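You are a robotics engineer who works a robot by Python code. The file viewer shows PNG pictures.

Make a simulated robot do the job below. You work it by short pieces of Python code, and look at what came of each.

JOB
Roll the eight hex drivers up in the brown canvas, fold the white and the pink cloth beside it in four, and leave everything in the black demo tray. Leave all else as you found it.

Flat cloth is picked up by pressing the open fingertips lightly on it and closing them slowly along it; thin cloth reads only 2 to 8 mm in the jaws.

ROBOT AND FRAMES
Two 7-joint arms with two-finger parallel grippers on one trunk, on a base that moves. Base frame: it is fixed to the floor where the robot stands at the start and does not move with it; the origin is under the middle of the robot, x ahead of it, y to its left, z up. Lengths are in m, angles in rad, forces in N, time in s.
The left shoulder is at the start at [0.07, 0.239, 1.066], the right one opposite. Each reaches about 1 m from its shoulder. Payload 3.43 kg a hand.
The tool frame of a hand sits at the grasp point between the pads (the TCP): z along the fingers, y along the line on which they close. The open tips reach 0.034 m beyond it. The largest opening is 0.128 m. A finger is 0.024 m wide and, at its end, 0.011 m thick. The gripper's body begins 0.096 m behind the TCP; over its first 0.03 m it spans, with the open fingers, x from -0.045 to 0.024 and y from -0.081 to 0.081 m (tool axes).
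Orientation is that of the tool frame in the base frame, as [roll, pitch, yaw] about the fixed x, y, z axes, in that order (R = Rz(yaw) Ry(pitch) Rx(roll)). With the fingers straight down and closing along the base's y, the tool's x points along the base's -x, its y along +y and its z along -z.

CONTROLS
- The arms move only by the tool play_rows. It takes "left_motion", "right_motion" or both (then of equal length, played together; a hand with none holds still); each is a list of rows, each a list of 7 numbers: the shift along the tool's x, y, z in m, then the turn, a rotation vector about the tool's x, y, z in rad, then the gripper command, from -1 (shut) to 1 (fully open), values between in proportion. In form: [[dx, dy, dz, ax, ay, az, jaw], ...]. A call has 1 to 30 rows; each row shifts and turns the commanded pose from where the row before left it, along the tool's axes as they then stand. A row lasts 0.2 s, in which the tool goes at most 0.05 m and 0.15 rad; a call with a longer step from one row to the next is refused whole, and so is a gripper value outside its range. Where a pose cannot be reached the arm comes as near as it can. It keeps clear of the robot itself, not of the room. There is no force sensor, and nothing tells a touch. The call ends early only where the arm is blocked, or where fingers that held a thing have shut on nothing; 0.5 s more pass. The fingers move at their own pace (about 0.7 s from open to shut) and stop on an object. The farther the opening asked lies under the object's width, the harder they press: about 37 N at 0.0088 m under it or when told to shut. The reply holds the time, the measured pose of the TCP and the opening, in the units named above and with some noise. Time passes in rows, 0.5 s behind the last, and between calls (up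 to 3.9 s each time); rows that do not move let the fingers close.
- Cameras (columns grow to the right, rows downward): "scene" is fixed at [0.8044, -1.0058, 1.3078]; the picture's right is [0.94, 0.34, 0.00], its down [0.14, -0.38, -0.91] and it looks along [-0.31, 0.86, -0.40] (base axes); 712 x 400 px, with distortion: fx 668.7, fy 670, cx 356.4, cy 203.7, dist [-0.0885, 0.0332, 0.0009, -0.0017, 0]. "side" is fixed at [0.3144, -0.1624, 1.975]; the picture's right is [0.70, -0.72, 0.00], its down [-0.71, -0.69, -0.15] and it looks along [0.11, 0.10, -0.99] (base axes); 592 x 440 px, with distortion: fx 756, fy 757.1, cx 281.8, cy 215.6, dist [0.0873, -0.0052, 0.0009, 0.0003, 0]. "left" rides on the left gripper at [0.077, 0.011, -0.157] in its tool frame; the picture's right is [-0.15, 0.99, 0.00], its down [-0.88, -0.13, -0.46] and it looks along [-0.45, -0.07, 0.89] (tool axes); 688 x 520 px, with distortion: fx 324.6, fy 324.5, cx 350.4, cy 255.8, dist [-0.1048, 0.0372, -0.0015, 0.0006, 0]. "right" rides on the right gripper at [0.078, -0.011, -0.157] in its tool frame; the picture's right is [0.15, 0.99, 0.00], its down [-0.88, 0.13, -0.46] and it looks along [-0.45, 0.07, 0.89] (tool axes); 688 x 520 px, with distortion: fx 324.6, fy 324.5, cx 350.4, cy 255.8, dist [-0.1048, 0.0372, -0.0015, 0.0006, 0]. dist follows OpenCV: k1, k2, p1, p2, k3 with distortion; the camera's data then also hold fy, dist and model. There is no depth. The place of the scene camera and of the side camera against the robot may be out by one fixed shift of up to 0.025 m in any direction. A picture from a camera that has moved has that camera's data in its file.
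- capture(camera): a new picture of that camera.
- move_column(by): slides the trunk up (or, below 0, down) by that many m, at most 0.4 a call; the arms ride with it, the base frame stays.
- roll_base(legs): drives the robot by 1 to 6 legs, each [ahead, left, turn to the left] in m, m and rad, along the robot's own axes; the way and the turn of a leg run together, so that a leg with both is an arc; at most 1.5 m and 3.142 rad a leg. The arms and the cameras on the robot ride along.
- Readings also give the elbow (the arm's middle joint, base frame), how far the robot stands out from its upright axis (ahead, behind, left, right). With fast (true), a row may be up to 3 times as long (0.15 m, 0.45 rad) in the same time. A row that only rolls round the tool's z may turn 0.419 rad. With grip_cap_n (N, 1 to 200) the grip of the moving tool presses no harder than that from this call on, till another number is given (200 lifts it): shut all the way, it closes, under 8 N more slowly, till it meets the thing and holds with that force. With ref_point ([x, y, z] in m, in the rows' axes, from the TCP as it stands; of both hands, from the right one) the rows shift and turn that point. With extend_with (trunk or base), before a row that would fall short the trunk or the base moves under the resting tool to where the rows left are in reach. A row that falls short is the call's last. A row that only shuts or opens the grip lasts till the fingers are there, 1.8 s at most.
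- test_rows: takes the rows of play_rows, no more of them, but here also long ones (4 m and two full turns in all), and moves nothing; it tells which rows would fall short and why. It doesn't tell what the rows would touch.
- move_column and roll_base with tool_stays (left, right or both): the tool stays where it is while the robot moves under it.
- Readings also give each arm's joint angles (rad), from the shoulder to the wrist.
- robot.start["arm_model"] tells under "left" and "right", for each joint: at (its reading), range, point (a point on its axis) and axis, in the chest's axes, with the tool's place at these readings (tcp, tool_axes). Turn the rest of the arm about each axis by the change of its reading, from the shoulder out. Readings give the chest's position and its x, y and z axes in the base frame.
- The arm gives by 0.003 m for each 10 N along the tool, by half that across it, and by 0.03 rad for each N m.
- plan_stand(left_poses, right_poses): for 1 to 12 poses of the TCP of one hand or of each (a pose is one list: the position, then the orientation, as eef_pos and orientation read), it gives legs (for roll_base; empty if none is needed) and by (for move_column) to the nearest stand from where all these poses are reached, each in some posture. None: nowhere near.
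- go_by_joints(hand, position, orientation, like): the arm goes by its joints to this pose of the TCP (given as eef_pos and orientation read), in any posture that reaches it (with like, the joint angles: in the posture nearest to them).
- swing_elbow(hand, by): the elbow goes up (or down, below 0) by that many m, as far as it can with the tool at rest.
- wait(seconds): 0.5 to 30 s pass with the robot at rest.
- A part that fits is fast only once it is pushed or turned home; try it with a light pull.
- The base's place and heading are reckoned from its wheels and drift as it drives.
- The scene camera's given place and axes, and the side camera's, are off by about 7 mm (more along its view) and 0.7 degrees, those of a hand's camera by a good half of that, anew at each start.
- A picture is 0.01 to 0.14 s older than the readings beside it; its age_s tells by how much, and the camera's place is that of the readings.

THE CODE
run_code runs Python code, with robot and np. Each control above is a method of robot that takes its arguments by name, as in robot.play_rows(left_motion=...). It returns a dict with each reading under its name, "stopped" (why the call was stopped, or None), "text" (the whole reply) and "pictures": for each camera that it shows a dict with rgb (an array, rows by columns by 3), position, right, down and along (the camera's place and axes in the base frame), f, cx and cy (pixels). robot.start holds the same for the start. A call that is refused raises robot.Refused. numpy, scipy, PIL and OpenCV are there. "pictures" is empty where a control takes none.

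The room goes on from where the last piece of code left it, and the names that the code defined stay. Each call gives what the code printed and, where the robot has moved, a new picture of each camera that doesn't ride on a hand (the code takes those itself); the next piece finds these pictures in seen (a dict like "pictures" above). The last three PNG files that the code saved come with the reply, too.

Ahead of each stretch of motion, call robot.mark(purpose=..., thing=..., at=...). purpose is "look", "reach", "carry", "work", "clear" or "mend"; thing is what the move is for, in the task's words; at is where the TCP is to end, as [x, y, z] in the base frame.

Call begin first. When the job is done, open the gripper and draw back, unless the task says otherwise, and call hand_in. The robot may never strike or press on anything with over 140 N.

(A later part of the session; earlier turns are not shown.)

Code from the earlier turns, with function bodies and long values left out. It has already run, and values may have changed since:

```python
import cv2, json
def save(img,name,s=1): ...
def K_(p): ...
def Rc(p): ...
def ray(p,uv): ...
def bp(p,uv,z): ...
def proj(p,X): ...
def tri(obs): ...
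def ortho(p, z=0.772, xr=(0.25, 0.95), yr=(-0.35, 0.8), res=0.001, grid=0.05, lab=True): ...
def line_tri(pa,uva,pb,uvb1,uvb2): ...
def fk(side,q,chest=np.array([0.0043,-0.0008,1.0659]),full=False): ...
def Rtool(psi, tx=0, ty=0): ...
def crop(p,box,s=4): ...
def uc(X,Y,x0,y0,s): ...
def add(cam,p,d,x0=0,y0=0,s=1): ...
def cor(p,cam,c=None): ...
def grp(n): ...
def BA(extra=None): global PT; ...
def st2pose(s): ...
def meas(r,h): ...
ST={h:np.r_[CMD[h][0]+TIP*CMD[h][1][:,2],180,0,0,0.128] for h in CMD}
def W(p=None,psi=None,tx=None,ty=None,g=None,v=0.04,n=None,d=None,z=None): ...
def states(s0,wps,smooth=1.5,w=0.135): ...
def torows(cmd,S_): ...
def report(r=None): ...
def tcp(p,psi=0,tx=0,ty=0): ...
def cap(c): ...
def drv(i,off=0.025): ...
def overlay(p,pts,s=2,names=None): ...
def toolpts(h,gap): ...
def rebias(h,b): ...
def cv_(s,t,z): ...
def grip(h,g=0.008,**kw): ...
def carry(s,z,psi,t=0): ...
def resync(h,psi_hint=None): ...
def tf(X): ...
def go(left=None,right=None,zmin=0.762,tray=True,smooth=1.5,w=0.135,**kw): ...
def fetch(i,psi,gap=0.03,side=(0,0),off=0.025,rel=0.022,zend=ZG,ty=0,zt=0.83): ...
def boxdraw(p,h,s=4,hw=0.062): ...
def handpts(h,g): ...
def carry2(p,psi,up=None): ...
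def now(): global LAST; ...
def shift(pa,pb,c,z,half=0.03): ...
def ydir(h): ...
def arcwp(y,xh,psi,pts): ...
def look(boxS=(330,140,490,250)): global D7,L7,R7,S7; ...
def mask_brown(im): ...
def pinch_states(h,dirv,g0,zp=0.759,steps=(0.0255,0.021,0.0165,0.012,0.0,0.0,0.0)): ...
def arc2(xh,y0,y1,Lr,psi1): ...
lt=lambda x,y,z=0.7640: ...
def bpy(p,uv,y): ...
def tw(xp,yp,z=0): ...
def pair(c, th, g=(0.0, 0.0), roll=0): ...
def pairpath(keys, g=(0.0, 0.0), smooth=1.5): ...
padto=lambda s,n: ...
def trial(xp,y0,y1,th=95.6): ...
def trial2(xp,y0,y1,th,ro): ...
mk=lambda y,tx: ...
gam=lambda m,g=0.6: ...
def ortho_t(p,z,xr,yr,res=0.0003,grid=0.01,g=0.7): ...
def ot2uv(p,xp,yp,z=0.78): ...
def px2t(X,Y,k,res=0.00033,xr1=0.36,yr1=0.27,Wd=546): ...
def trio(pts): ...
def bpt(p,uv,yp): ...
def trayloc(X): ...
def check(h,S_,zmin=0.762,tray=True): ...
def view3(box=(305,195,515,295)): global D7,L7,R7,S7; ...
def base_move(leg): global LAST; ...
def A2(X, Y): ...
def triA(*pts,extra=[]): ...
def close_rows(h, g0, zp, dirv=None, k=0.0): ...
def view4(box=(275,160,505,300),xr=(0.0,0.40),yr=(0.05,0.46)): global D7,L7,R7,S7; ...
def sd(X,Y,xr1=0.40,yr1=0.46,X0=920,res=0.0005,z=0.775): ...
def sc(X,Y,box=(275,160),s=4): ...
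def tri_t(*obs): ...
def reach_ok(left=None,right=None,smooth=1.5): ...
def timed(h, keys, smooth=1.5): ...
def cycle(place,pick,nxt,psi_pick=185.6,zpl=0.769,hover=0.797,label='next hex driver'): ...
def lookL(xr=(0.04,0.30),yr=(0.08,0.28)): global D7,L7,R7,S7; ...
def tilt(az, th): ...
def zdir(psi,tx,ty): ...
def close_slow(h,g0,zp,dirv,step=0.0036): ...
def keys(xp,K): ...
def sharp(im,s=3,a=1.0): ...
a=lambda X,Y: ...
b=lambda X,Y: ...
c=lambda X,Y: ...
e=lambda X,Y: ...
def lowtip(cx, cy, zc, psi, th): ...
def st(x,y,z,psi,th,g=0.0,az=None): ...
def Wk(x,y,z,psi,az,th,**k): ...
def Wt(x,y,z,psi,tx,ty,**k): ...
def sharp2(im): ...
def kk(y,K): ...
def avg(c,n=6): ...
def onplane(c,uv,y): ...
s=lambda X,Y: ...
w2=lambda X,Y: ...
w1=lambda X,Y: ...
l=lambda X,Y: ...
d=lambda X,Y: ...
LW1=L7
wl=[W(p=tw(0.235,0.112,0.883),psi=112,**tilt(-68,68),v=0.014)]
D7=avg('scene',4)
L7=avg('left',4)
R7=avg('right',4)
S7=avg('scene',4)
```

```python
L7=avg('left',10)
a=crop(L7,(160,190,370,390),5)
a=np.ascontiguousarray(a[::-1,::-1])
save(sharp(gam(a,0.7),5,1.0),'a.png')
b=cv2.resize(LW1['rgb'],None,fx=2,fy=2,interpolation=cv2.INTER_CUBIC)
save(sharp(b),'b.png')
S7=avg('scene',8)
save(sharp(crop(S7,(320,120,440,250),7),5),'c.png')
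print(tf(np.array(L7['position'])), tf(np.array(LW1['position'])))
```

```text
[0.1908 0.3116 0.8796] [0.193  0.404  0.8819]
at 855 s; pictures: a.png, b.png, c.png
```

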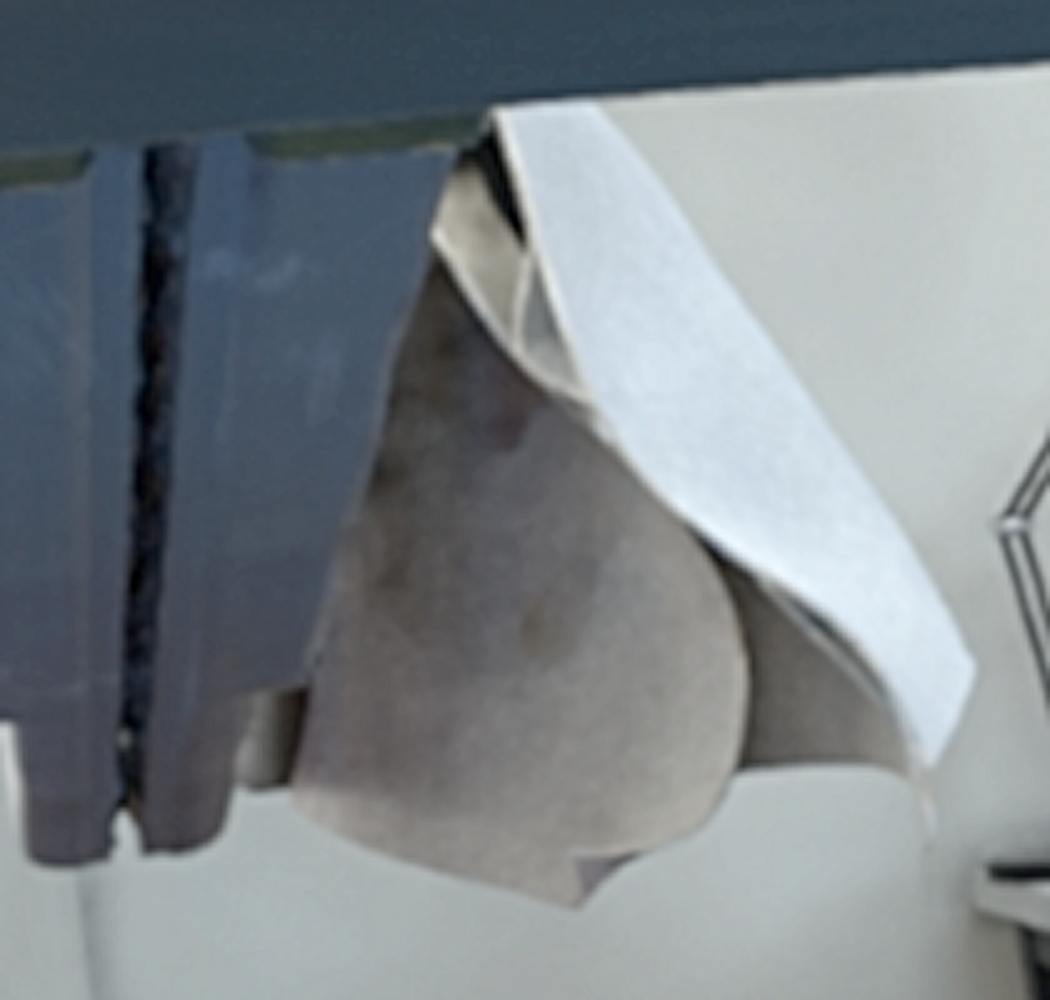

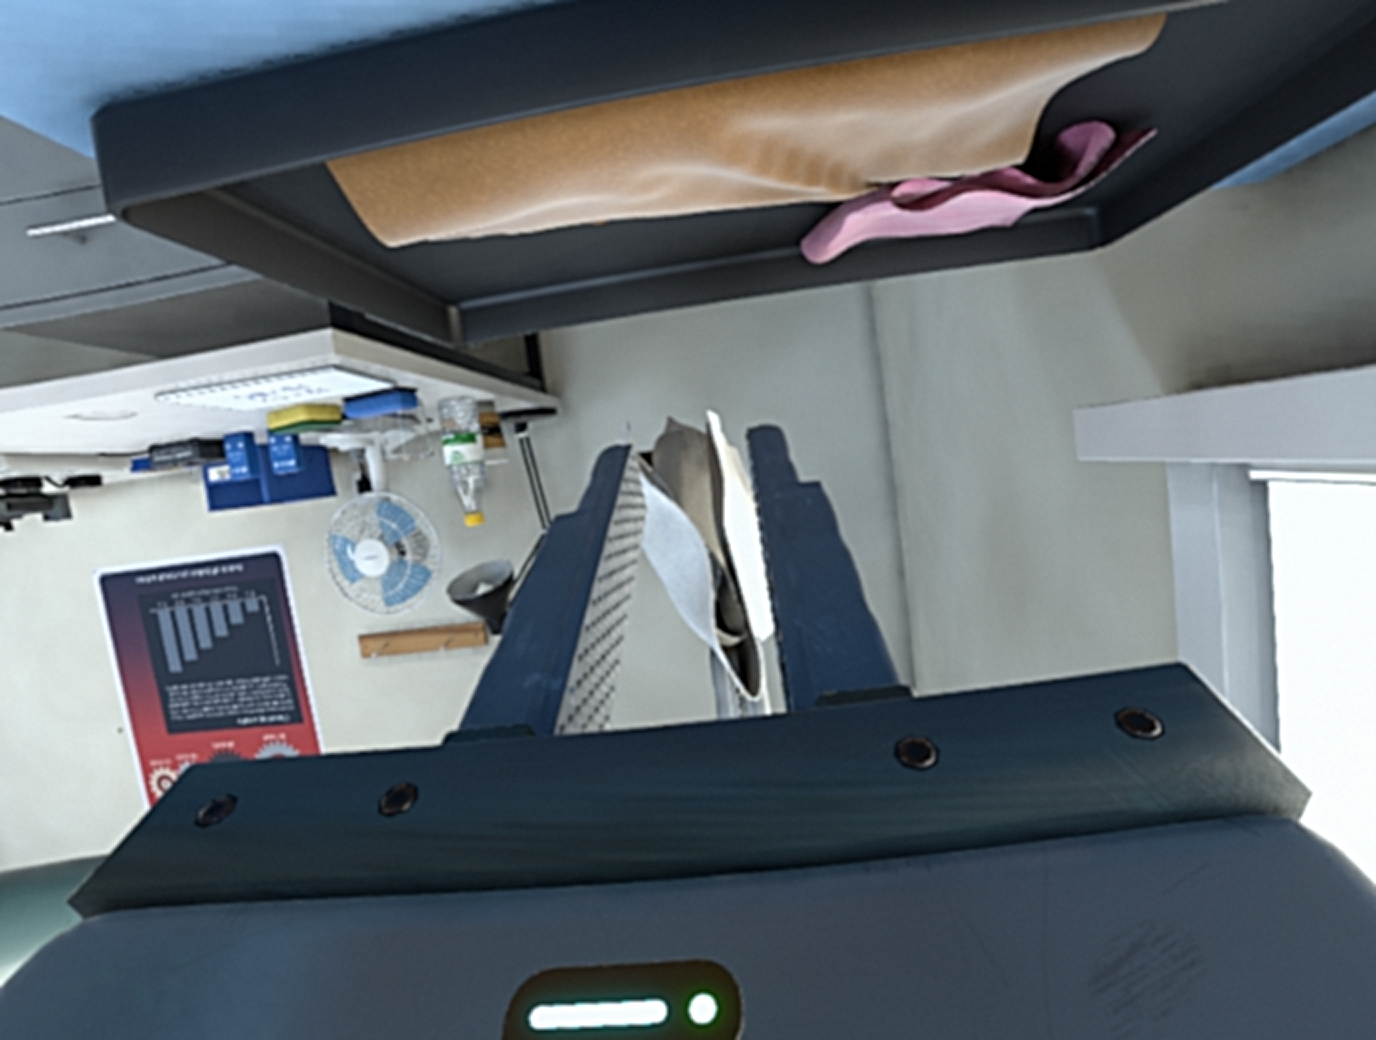

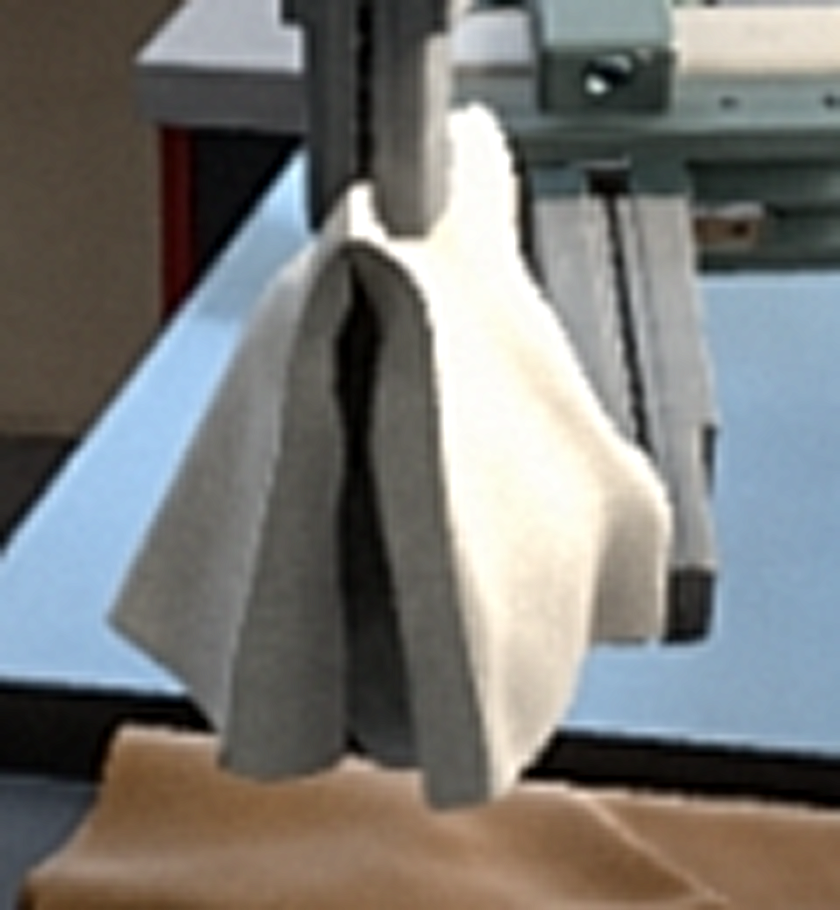

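```python
ims=[cap('left')['rgb'].astype(np.float32) for _ in range(24)]
m=np.mean(ims,0)
g=m.mean(2)
def rl(g,s=0.9,n=25):
    e=g.copy()
    for i in range(n):
        c=cv2.GaussianBlur(e,(0,0),s); e=e*cv2.GaussianBlur(g/np.maximum(c,1e-3),(0,0),s)
    return e
x0,y0,x1,y1=200,198,320,350
gg=cv2.resize(g[y0:y1,x0:x1],None,fx=7,fy=7,interpolation=cv2.INTER_LANCZOS4)
e=rl(gg,7*0.7,20)
e=e[::-1,::-1]
o=np.clip((e-40)/(190-40),0,1)*255
save(o.astype(np.uint8),'a.png')
hp=e-cv2.GaussianBlur(e,(0,0),14)
save(np.clip(128+hp*5,0,255).astype(np.uint8),'b.png')
for nm,(X,Y) in dict(tip=(580,905),cusp=(570,860),right=(750,680),left=(295,795),top=(435,235),B1c=(932,845),T1b=(930,765),T1x=(975,665)).items():
    uv=(370-X/5-0.5,390-Y/5-0.5)
    print(nm,np.round(uv,1),[np.round(onplane(L7,uv,y),3) for y in (0.07,0.11,0.14)])
```

```text
tip [253.5 208.5] [array([0.177, 0.07 , 0.854]), array([0.179, 0.11 , 0.858]), array([0.181, 0.14 , 0.862])]
cusp [255.5 217.5] [array([0.178, 0.07 , 0.861]), array([0.18 , 0.11 , 0.864]), array([0.181, 0.14 , 0.866])]
right [219.5 253.5] [array([0.149, 0.07 , 0.883]), array([0.156, 0.11 , 0.882]), array([0.161, 0.14 , 0.882])]
left [310.5 230.5] [array([0.216, 0.07 , 0.875]), array([0.212, 0.11 , 0.876]), array([0.208, 0.14 , 0.876])]
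top [282.5 342.5] [array([0.183, 0.07 , 0.955]), array([0.184, 0.11 , 0.943]), array([0.185, 0.14 , 0.933])]
B1c [183.1 220.5] [array([0.128, 0.07 , 0.857]), array([0.138, 0.11 , 0.861]), array([0.146, 0.14 , 0.863])]
T1b [183.5 236.5] [array([0.126, 0.07 , 0.868]), array([0.137, 0.11 , 0.87 ]), array([0.145, 0.14 , 0.871])]
T1x [174.5 256.5] [array([0.118, 0.07 , 0.881]), array([0.13 , 0.11 , 0.881]), array([0.139, 0.14 , 0.88 ])]
at 855 s; pictures: a.png, b.png
```

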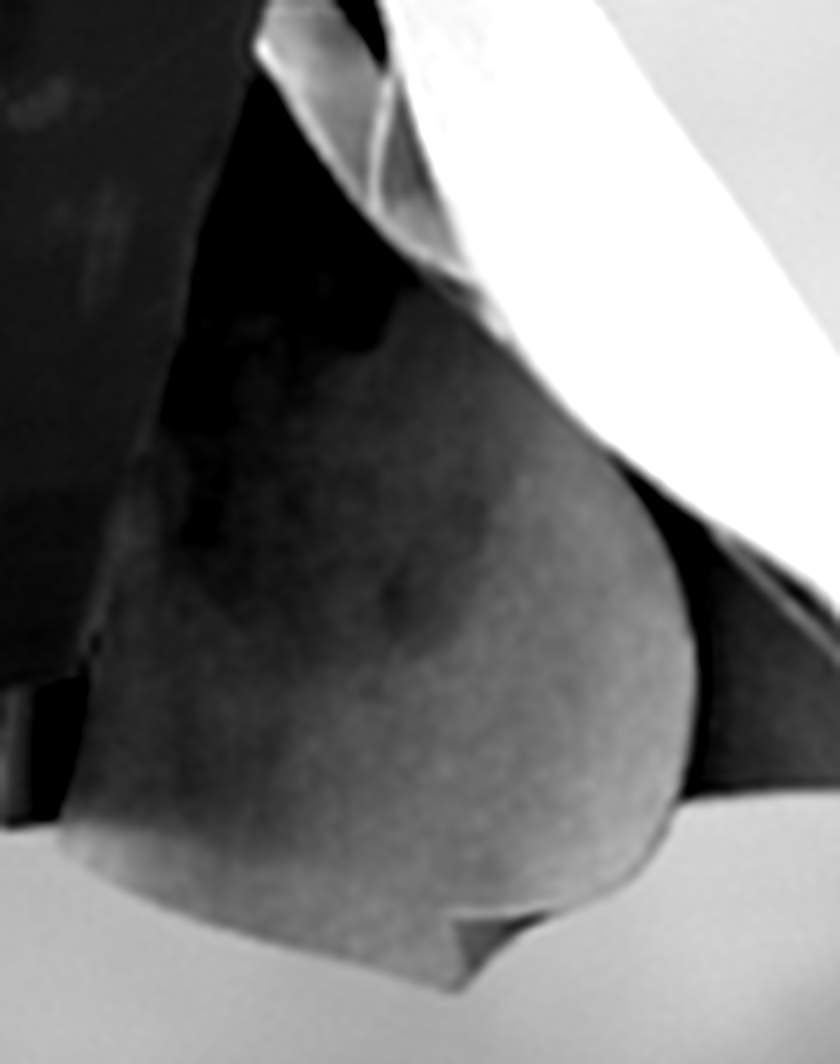

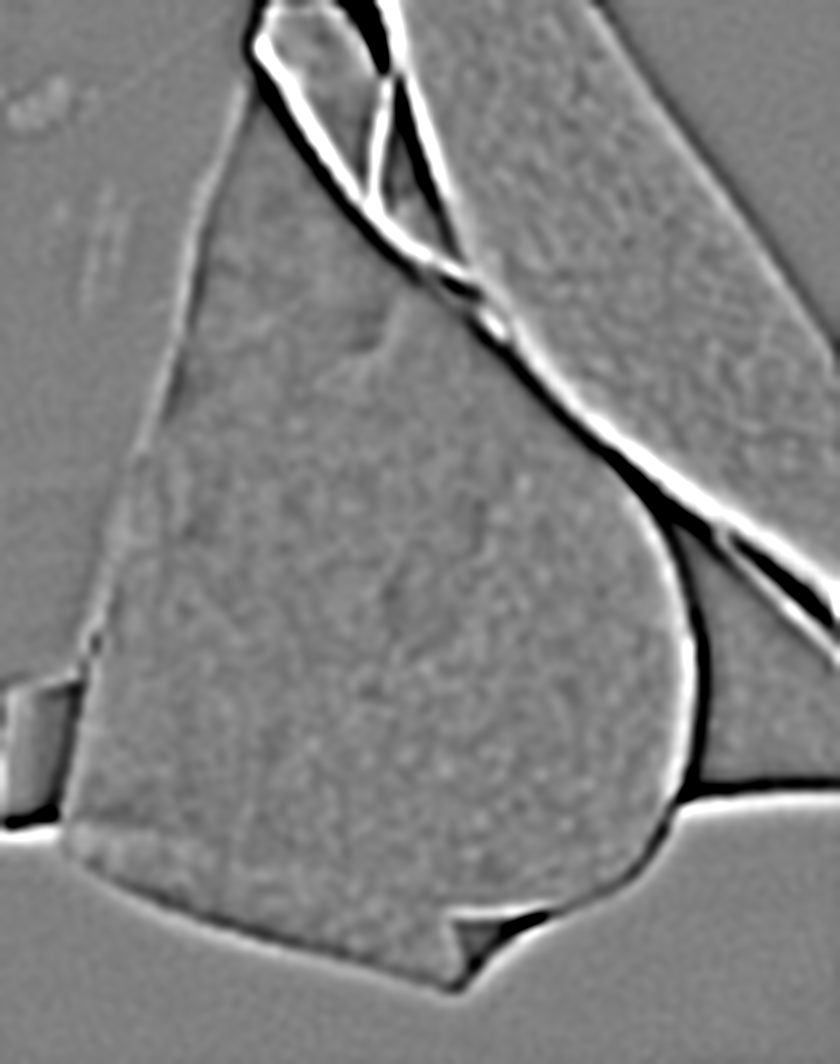

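```python
LA=dict(L7); LA['rgb']=m.astype(np.uint8)
```

```text
at 855 s; pictures: none, as the robot has not moved
```

```python
Ls=timed('left',[(Wt(0.235,0.112,0.928,112,**tilt(-68,92)),5)])
Rs=timed('right',[(Wt(0.18,0.085,1.02,95.6,0,0),5)])
if reach_ok(Ls,Rs):
    robot.mark(purpose='look',thing='white cloth, inner corner',at=list(map(float,st2pose(Ls[-1])[0])))
    go(left=Ls,right=Rs)
    LB=avg('left',12)
    a=cv2.resize(LB['rgb'],None,fx=2,fy=2,interpolation=cv2.INTER_CUBIC)[::-1,::-1]
    save(sharp(np.ascontiguousarray(a)),'a.png')
    a=crop(LB,(160,180,370,380),5); a=np.ascontiguousarray(a[::-1,::-1]); save(sharp(gam(a,0.7),5,1.0),'b.png')
    print(tf(np.array(LB['position'])))
```

```text
7 rows
left tip [ 0.5898 -0.123   0.9268] err mm [-0.9 -0.2 -0.9] rot mrad [ 6.  4. -0.] gap 0.0017 q [1.061, 0.106, -1.253, 1.557, 0.49, -0.218, 0.539]
right tip [ 0.5382 -0.1562  1.0194] err mm [-0.4 -1.4 -0.6] rot mrad [ 5.  0. -4.] gap 0.002 q [2.091, 0.841, -1.761, 1.56, -1.229, 1.77, -0.934]
t 856.6 chest [-0.0734, 0.182, 1.0656] stopped None
[0.1947 0.2939 0.8415]
at 857 s; pictures: scene, side, a.png, b.png
```

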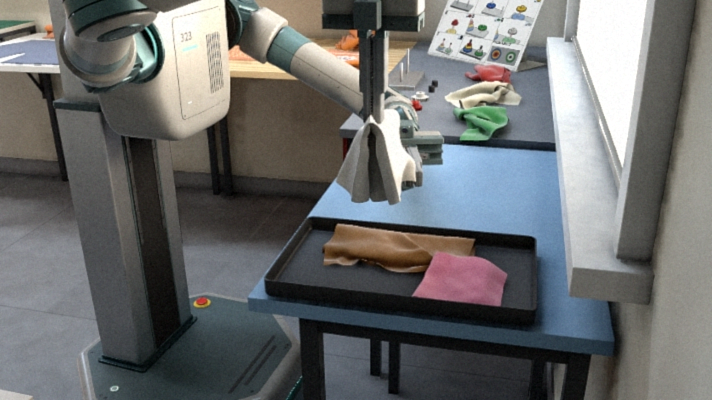

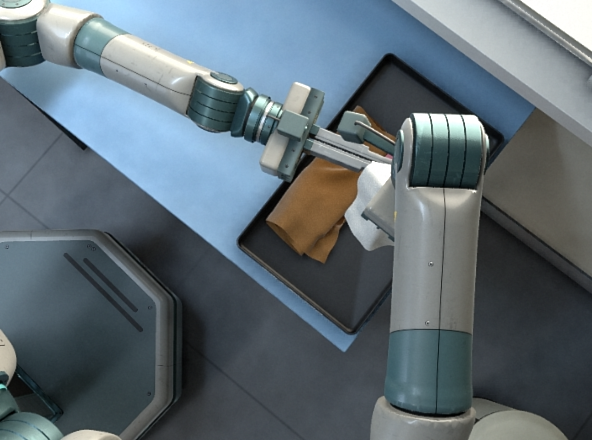

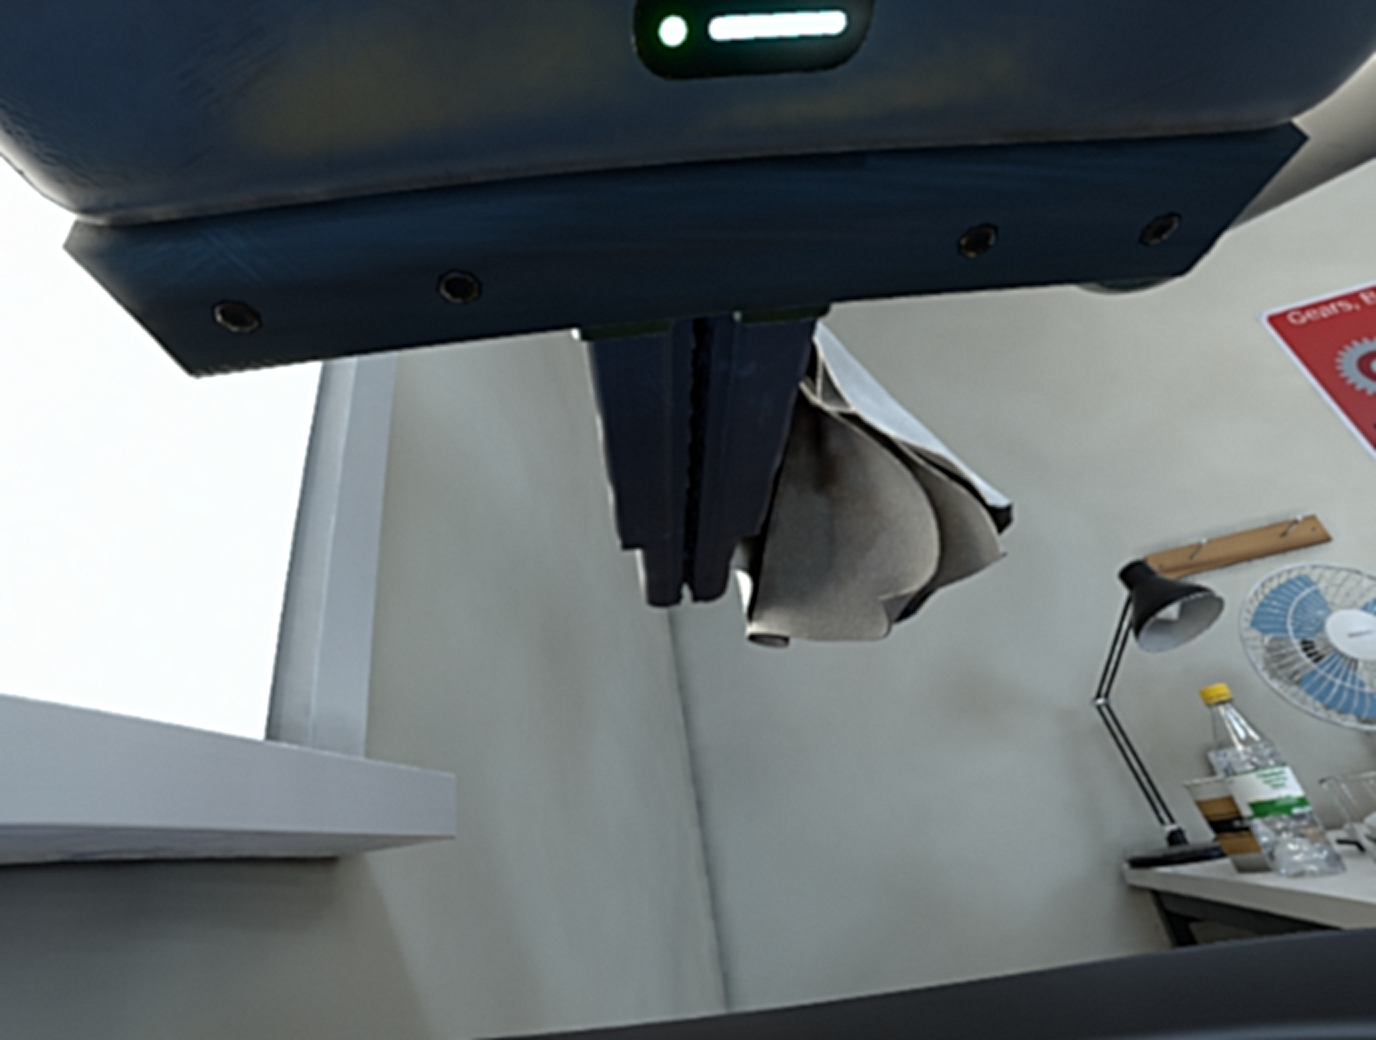

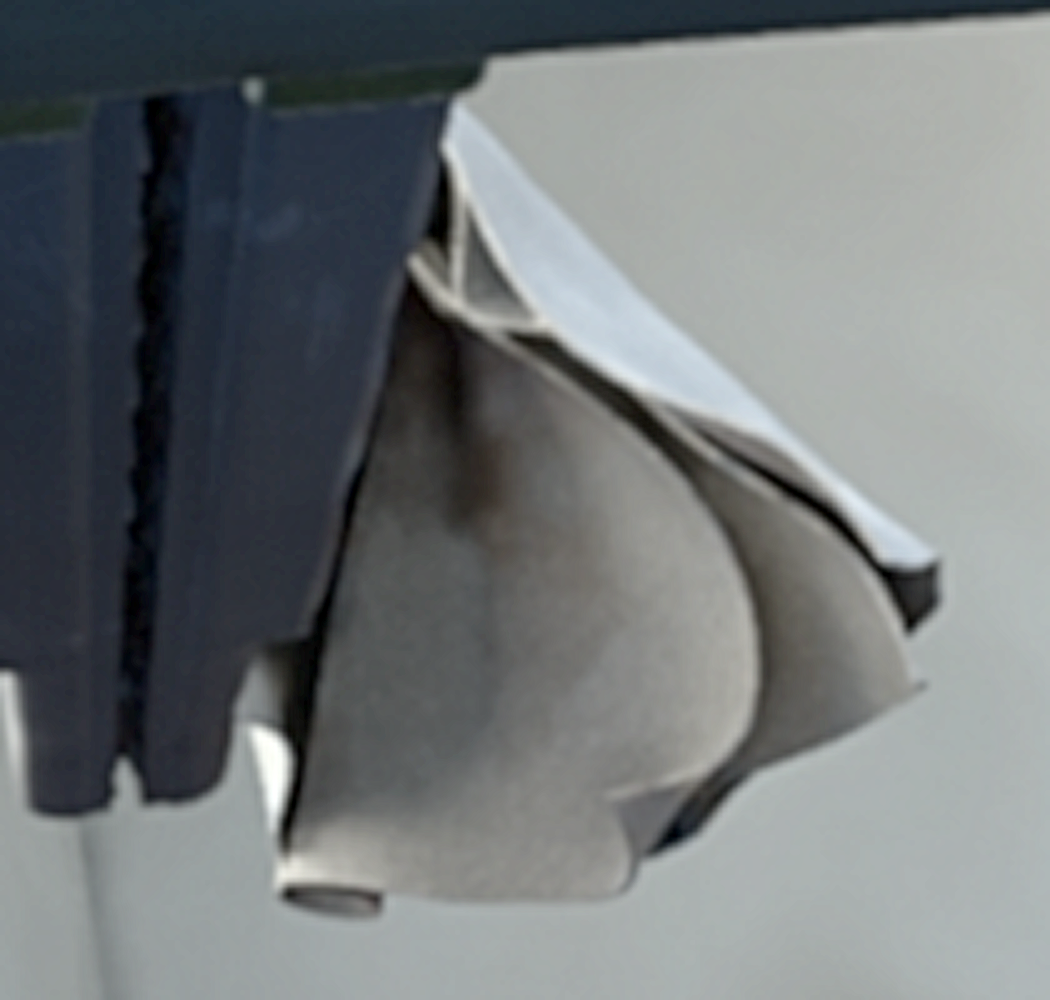

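```python
LA2=dict(LA); LA2['position']=np.array(LA['position'])+np.array([0,0,0.045])
ua=lambda X,Y:(370-X/5-0.5,390-Y/5-0.5)
ub=lambda X,Y:(370-X/5-0.5,380-Y/5-0.5)
for nm,a_,b_ in [('B2corner',(570,860),(605,797)),('B2low',(580,905),(632,865)),('B2bulge',(750,680),(757,660)),('B1corner',(932,845),(925,685)),('T1c',(930,765),(885,565)),('T1x',(975,665),(938,562)),('top',(435,235),(412,260)),('junction',(515,350),(455,305)),('closed',(295,795),(282,880))]:
    print(nm,tri_t((LA2,ua(*a_)),(LB,ub(*b_))))
S7=avg('scene',8); R7=avg('right',4)
save(sharp(crop(S7,(320,100,440,230),7),5),'c.png')
save(sharp(crop(R7,(260,100,460,280),5),5),'a.png')
```

```text
B2corner (array([0.1777, 0.095 , 0.9077]), [(np.float64(-1.9), np.float64(0.1)), (np.float64(1.9), np.float64(-0.3))])
B2low (array([0.1765, 0.0867, 0.9009]), [(np.float64(-2.2), np.float64(0.0)), (np.float64(2.3), np.float64(-0.4))])
B2bulge (array([0.1497, 0.076 , 0.928 ]), [(np.float64(-0.4), np.float64(0.0)), (np.float64(0.4), np.float64(-0.1))])
B1corner (array([0.1396, 0.1119, 0.9058]), [(np.float64(1.5), np.float64(-0.0)), (np.float64(-1.5), np.float64(0.4))])
T1c (array([0.1422, 0.1249, 0.9156]), [(np.float64(2.1), np.float64(-0.1)), (np.float64(-2.0), np.float64(0.6))])
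T1x (array([0.128 , 0.0985, 0.9258]), [(np.float64(1.9), np.float64(-0.1)), (np.float64(-1.8), np.float64(0.5))])
top (array([0.1824, 0.1041, 0.9893]), [(np.float64(-2.9), np.float64(0.3)), (np.float64(2.6), np.float64(-0.6))])
junction (array([0.1778, 0.1173, 0.9698]), [(np.float64(0.4), np.float64(-0.0)), (np.float64(-0.3), np.float64(0.1))])
closed (array([0.22  , 0.0557, 0.9199]), [(np.float64(3.6), np.float64(-0.6)), (np.float64(-3.7), np.float64(0.9))])
at 857 s; pictures: c.png, a.png
```

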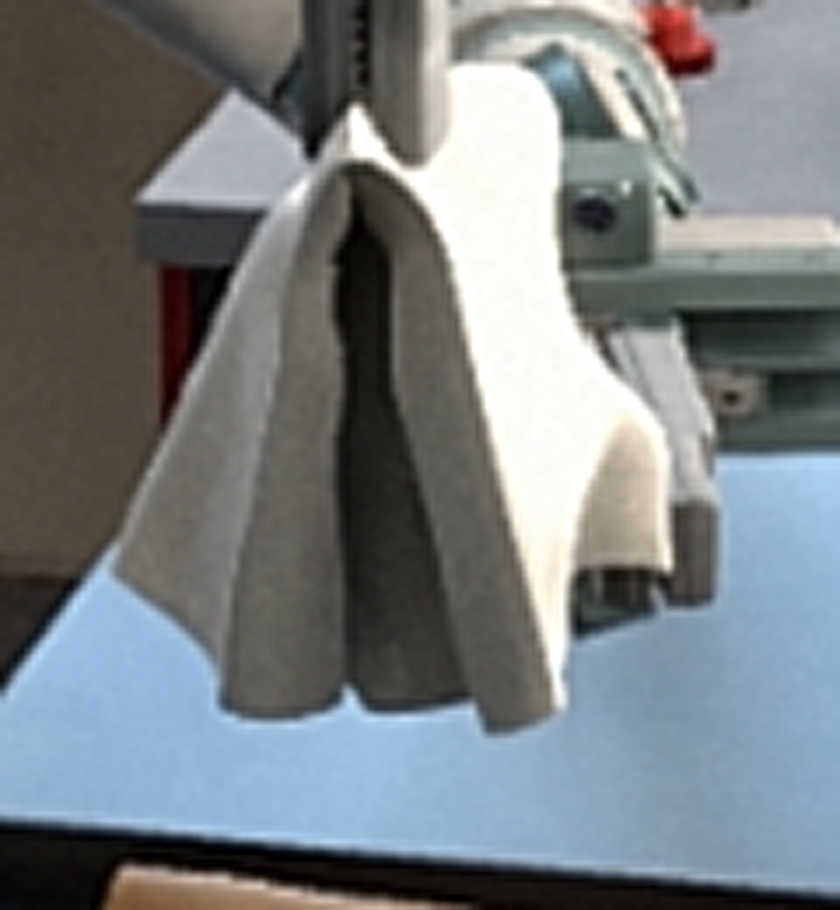

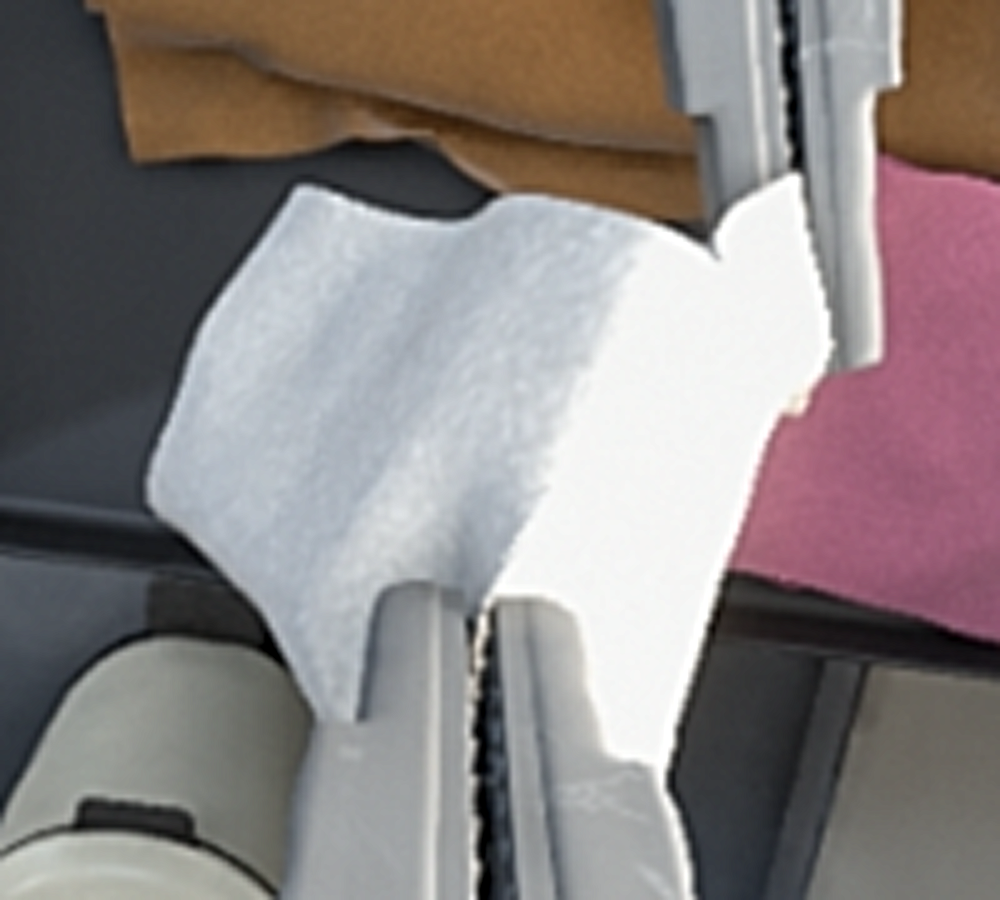

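```python
k=dict(psi=102,**tilt(-78,90))
Ls=timed('left',[(Wt(0.218,0.114,0.926,107,**tilt(-73,91),g=0.02),2.5),(Wt(0.205,0.113,0.925,**k,g=0.06),2),(Wt(0.198,0.101,0.925,**k,g=0.075),1.5),(Wt(0.180,0.094,0.925,**k,g=0.10),2.5)])
if reach_ok(Ls):
    robot.mark(purpose='mend',thing='white cloth, inner corner',at=list(map(float,st2pose(Ls[-1])[0])))
    go(left=Ls,quiet=False)
    LC=avg('left',12)
    a=crop(LC,(200,170,450,380),5); a=np.ascontiguousarray(a[::-1,::-1]); save(sharp(gam(a,0.7),5,1.0),'b.png')
    print(tf(np.array(LC['position'])))
    S7=avg('scene',8); R7=avg('right',4)
    save(sharp(crop(S7,(320,100,440,230),7),5),'c.png')
    save(sharp(crop(R7,(240,100,460,280),5),5),'a.png')
```

```text
10 rows
left tip [ 0.5375 -0.1467  0.9246] err mm [-0.4 -0.7 -0.2] rot mrad [ 6. -1.  4.] gap 0.1007 q [1.203, 0.119, -1.445, 1.573, 0.621, -0.094, 0.576]
right tip [ 0.5381 -0.1564  1.0196] err mm [-0.5 -1.6 -0.4] rot mrad [ 5.  0. -4.] gap 0.002 q [2.091, 0.841, -1.763, 1.56, -1.227, 1.77, -0.935]
t 858.9 chest [-0.0734, 0.1819, 1.0656] stopped None
[0.1713 0.2823 0.8455]
at 859 s; pictures: scene, side, b.png, c.png, a.png
```

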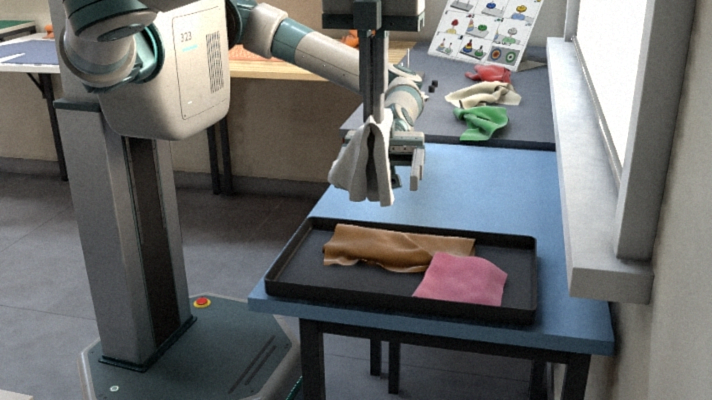

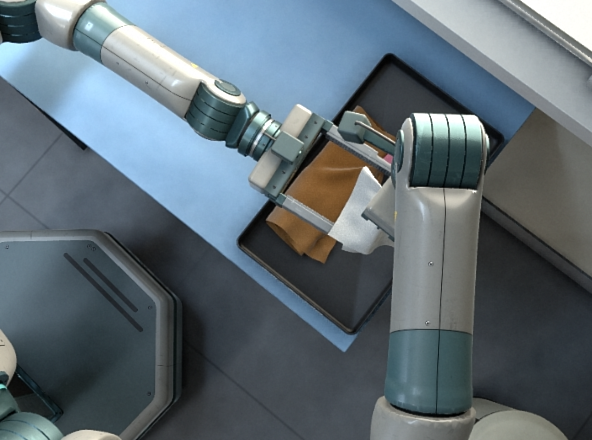

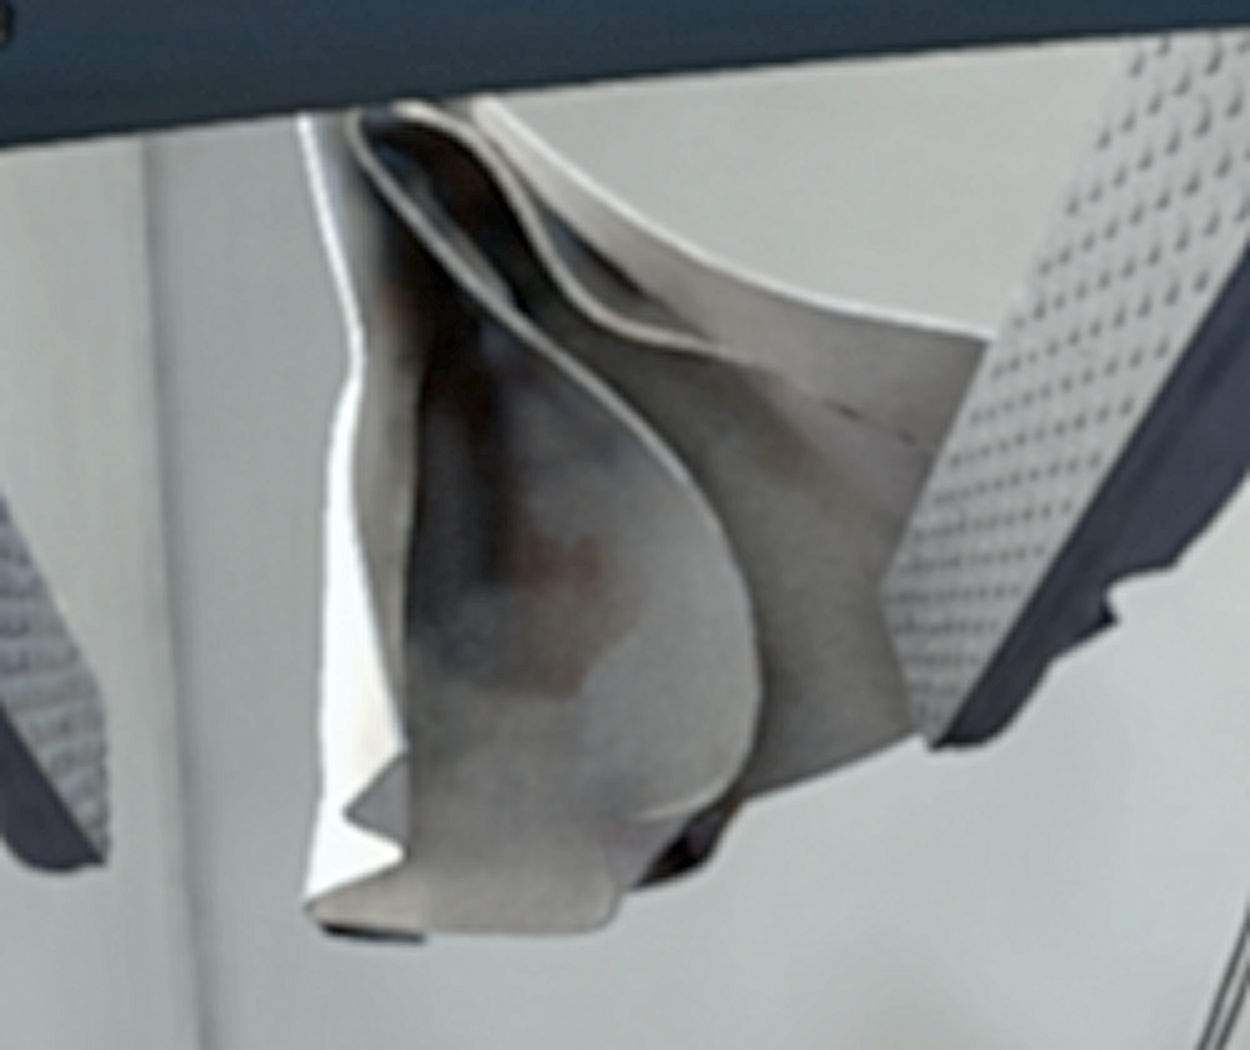

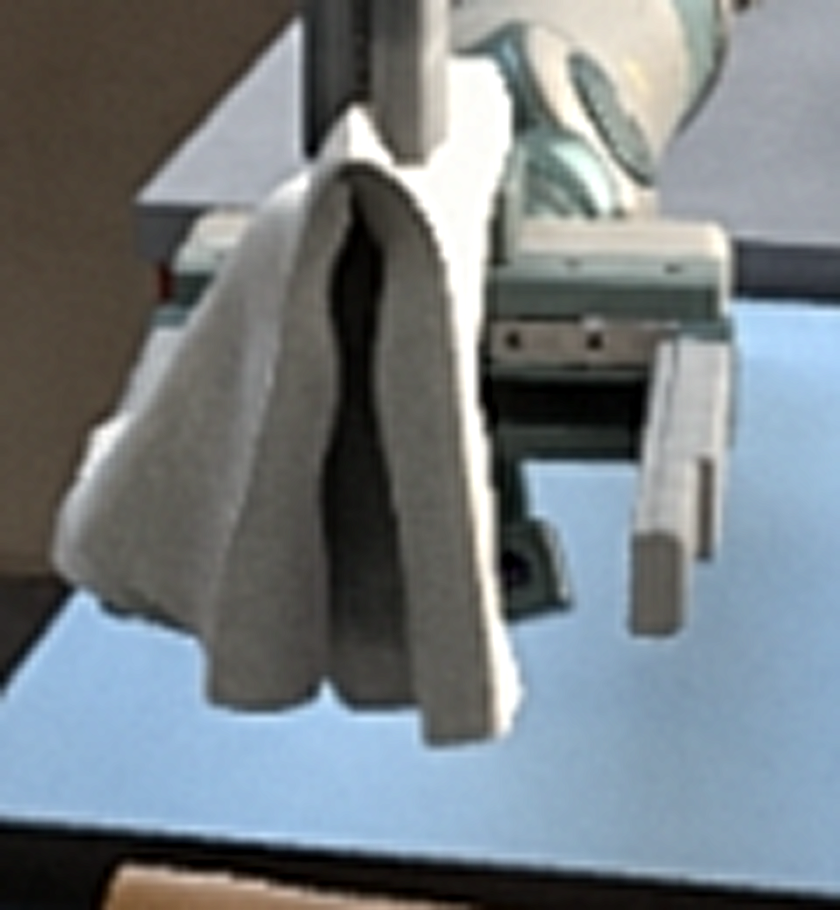

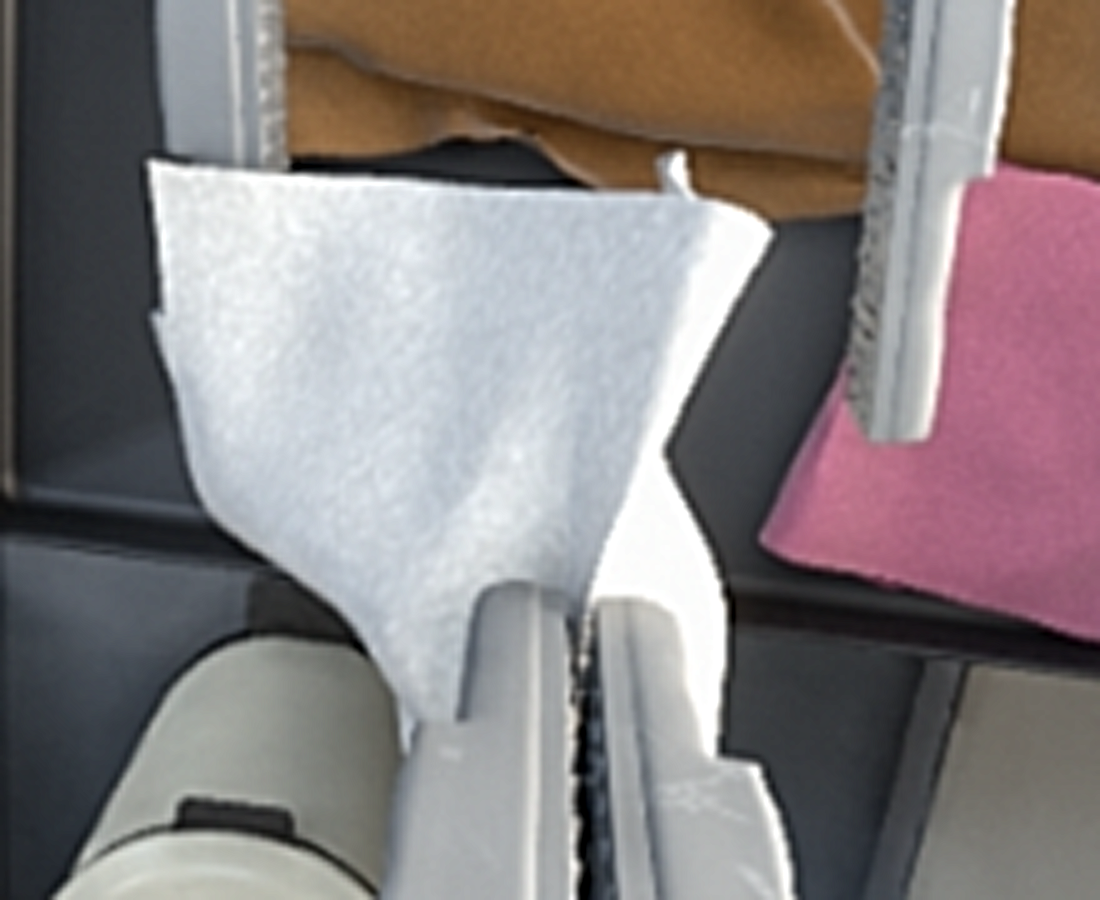

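```python
ucc=lambda X,Y:(450-X/5-0.5,380-Y/5-0.5)
for nm,c_ in dict(bulge=(760,690),corner=(635,822),low=(618,895),mid=(640,420),top=(352,125),T2c=(347,818),B1low=(745,800),B1closed=(640,888),farclosed=(310,910),pad=(930,745),padtop=(882,590)).items():
    print(nm,[onplane(LC,ucc(*c_),y).round(3).tolist() for y in (0.04,0.06,0.076,0.095,0.115)])
for nm,b_,c_ in [('B2corner',(605,797),(635,822)),('low',(632,865),(618,895)),('bulge',(757,660),(760,690))]:
    print(nm,tri_t((LB,ub(*b_)),(LC,ucc(*c_))))
# scene view of the gap
for nm,(X,Y) in dict(b2left=(328,680),b2bot=(380,708),farc=(460,742),nearc=(265,710)).items():
    uv=(320+X/7-0.5,100+Y/7-0.5); print(nm,[onplane(S7,uv,y).round(3).tolist() for y in (0.015,0.04,0.06,0.08)])
```

```text
bulge [[0.14, 0.04, 0.944], [0.143, 0.06, 0.936], [0.145, 0.076, 0.93], [0.147, 0.095, 0.922], [0.15, 0.115, 0.914]]
corner [[0.164, 0.04, 0.926], [0.165, 0.06, 0.92], [0.165, 0.076, 0.914], [0.166, 0.095, 0.908], [0.166, 0.115, 0.901]]
low [[0.169, 0.04, 0.915], [0.169, 0.06, 0.909], [0.169, 0.076, 0.905], [0.169, 0.095, 0.899], [0.17, 0.115, 0.894]]
mid [[0.15, 0.04, 0.999], [0.152, 0.06, 0.986], [0.153, 0.076, 0.976], [0.155, 0.095, 0.964], [0.156, 0.115, 0.951]]
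top [[0.193, 0.04, 1.08], [0.191, 0.06, 1.06], [0.19, 0.076, 1.045], [0.188, 0.095, 1.027], [0.186, 0.115, 1.007]]
T2c [[0.209, 0.04, 0.935], [0.206, 0.06, 0.928], [0.203, 0.076, 0.922], [0.2, 0.095, 0.915], [0.197, 0.115, 0.908]]
B1low [[0.147, 0.04, 0.927], [0.149, 0.06, 0.92], [0.15, 0.076, 0.915], [0.152, 0.095, 0.908], [0.154, 0.115, 0.902]]
B1closed [[0.165, 0.04, 0.916], [0.166, 0.06, 0.91], [0.166, 0.076, 0.905], [0.167, 0.095, 0.9], [0.167, 0.115, 0.894]]
farclosed [[0.216, 0.04, 0.921], [0.213, 0.06, 0.915], [0.21, 0.076, 0.91], [0.206, 0.095, 0.904], [0.202, 0.115, 0.898]]
pad [[0.116, 0.04, 0.93], [0.121, 0.06, 0.923], [0.124, 0.076, 0.918], [0.129, 0.095, 0.911], [0.133, 0.115, 0.904]]
padtop [[0.117, 0.04, 0.958], [0.122, 0.06, 0.949], [0.125, 0.076, 0.941], [0.129, 0.095, 0.932], [0.134, 0.115, 0.923]]
B2corner (array([ 0.1606, -0.0797,  0.9659]), [(np.float64(0.0), np.float64(0.1)), (np.float64(-0.0), np.float64(-0.1))])
low (array([0.1686, 0.0192, 0.9207]), [(np.float64(0.1), np.float64(0.6)), (np.float64(-0.1), np.float64(-0.6))])
bulge (array([0.1387, 0.0252, 0.9493]), [(np.float64(0.2), np.float64(1.3)), (np.float64(-0.1), np.float64(-1.3))])
b2left [[0.18, 0.015, 0.934], [0.174, 0.04, 0.923], [0.17, 0.06, 0.914], [0.165, 0.08, 0.905]]
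b2bot [[0.19, 0.015, 0.929], [0.185, 0.04, 0.918], [0.181, 0.06, 0.909], [0.176, 0.08, 0.9]]
farc [[0.206, 0.015, 0.923], [0.201, 0.04, 0.912], [0.197, 0.06, 0.903], [0.193, 0.08, 0.894]]
nearc [[0.167, 0.015, 0.926], [0.161, 0.04, 0.915], [0.156, 0.06, 0.906], [0.151, 0.08, 0.897]]
at 859 s; pictures: none, as the robot has not moved
```

```python
def Wpad(px,py,z,az,g,th=90):
    d=np.radians(az+84.4)
    return Wt(px+g/2*np.cos(d),py+g/2*np.sin(d),z,az+180,**tilt(az,th),g=g)
Ls=timed('left',[(Wpad(0.128,0.080,0.927,-66,0.10),2.5),(Wpad(0.132,0.062,0.928,-58,0.10),2.5),(Wpad(0.142,0.046,0.928,-56,0.10),2)])
if reach_ok(Ls):
    robot.mark(purpose='mend',thing='white cloth, inner corner',at=list(map(float,st2pose(Ls[-1])[0])))
    go(left=Ls)
    LD=avg('left',12)
    a=crop(LD,(200,170,450,380),5); a=np.ascontiguousarray(a[::-1,::-1]); save(sharp(gam(a,0.7),5,1.0),'b.png')
    print(tf(np.array(LD['position'])))
    S7=avg('scene',8); R7=avg('right',4)
    save(sharp(crop(S7,(320,100,440,230),7),5),'c.png')
    save(sharp(crop(R7,(240,100,460,280),5),5),'a.png')
```

```text
STOPPED time: 861.0
left_eef_pos: [0.5219, -0.1151, 0.927]
left_orientation: [2.735, 1.55, 1.562]
left_finger_gap: 0.1007
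left_joint angles: [0.972, 0.051, -1.194, 1.707, 0.377, -0.447, 0.55]
left_elbow: [0.351, 0.418, 0.833]
right_eef_pos: [0.5388, -0.1566, 1.0528]
right_orientation: [-3.14, -0.005, 1.663]
right_finger_gap: 0.002
right_joint angles: [2.091, 0.84, -1.763, 1.557, -1.227, 1.77, -0.935]
right_elbow: [0.269, -0.35, 1.214]
left joints allow a turn about the tool's z of: [5.934, -1.571]
trunk travel left (down, up): [-0.546, 0.394]
robot x, y, heading: [-0.0794, 0.1833, 0.012]
stands out: [0.68, 0.3, 0.31, 0.62]
chest position: [-0.0733, 0.1817, 1.0651]
chest axes: [[1.0, 0.0087, -0.0046], [-0.0087, 1.0, 0.0017], [0.0046, -0.0017, 1.0]]
stopped in row 5 (left hand): the arm was blocked; the commanded pose is now the measured one
left tip [ 0.5351 -0.1464  0.9264] err mm [-5.2 26.3 -1. ] rot mrad [  21.    2. -196.] gap 0.1007 q [0.972, 0.051, -1.194, 1.707, 0.377, -0.447, 0.55]
right tip [ 0.5387 -0.1564  1.0188] err mm [ 0.2 -1.6 -1.2] rot mrad [ 5.  2. -6.] gap 0.002 q [2.091, 0.84, -1.763, 1.557, -1.227, 1.77, -0.935]
t 861.0 chest [-0.0733, 0.1817, 1.0651] stopped stopped in row 5 (left hand): the arm was blocked; the commanded pose is now the measured one
Traceback (most recent call last):
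  File "code284", line 7, in <module>
    go(left=Ls)
    ~~^^^^^^^^^
  File "code16", line 42, in go
    return _go(**SS,**kw)
  File "code6", line 60, in go
    print('STOPPED',r['text']); report(); raise RuntimeError('stopped')
                                          ^^^^^^^^^^^^^^^^^^^^^^^^^^^^^
RuntimeError: stopped
at 861 s; pictures: scene, side
```

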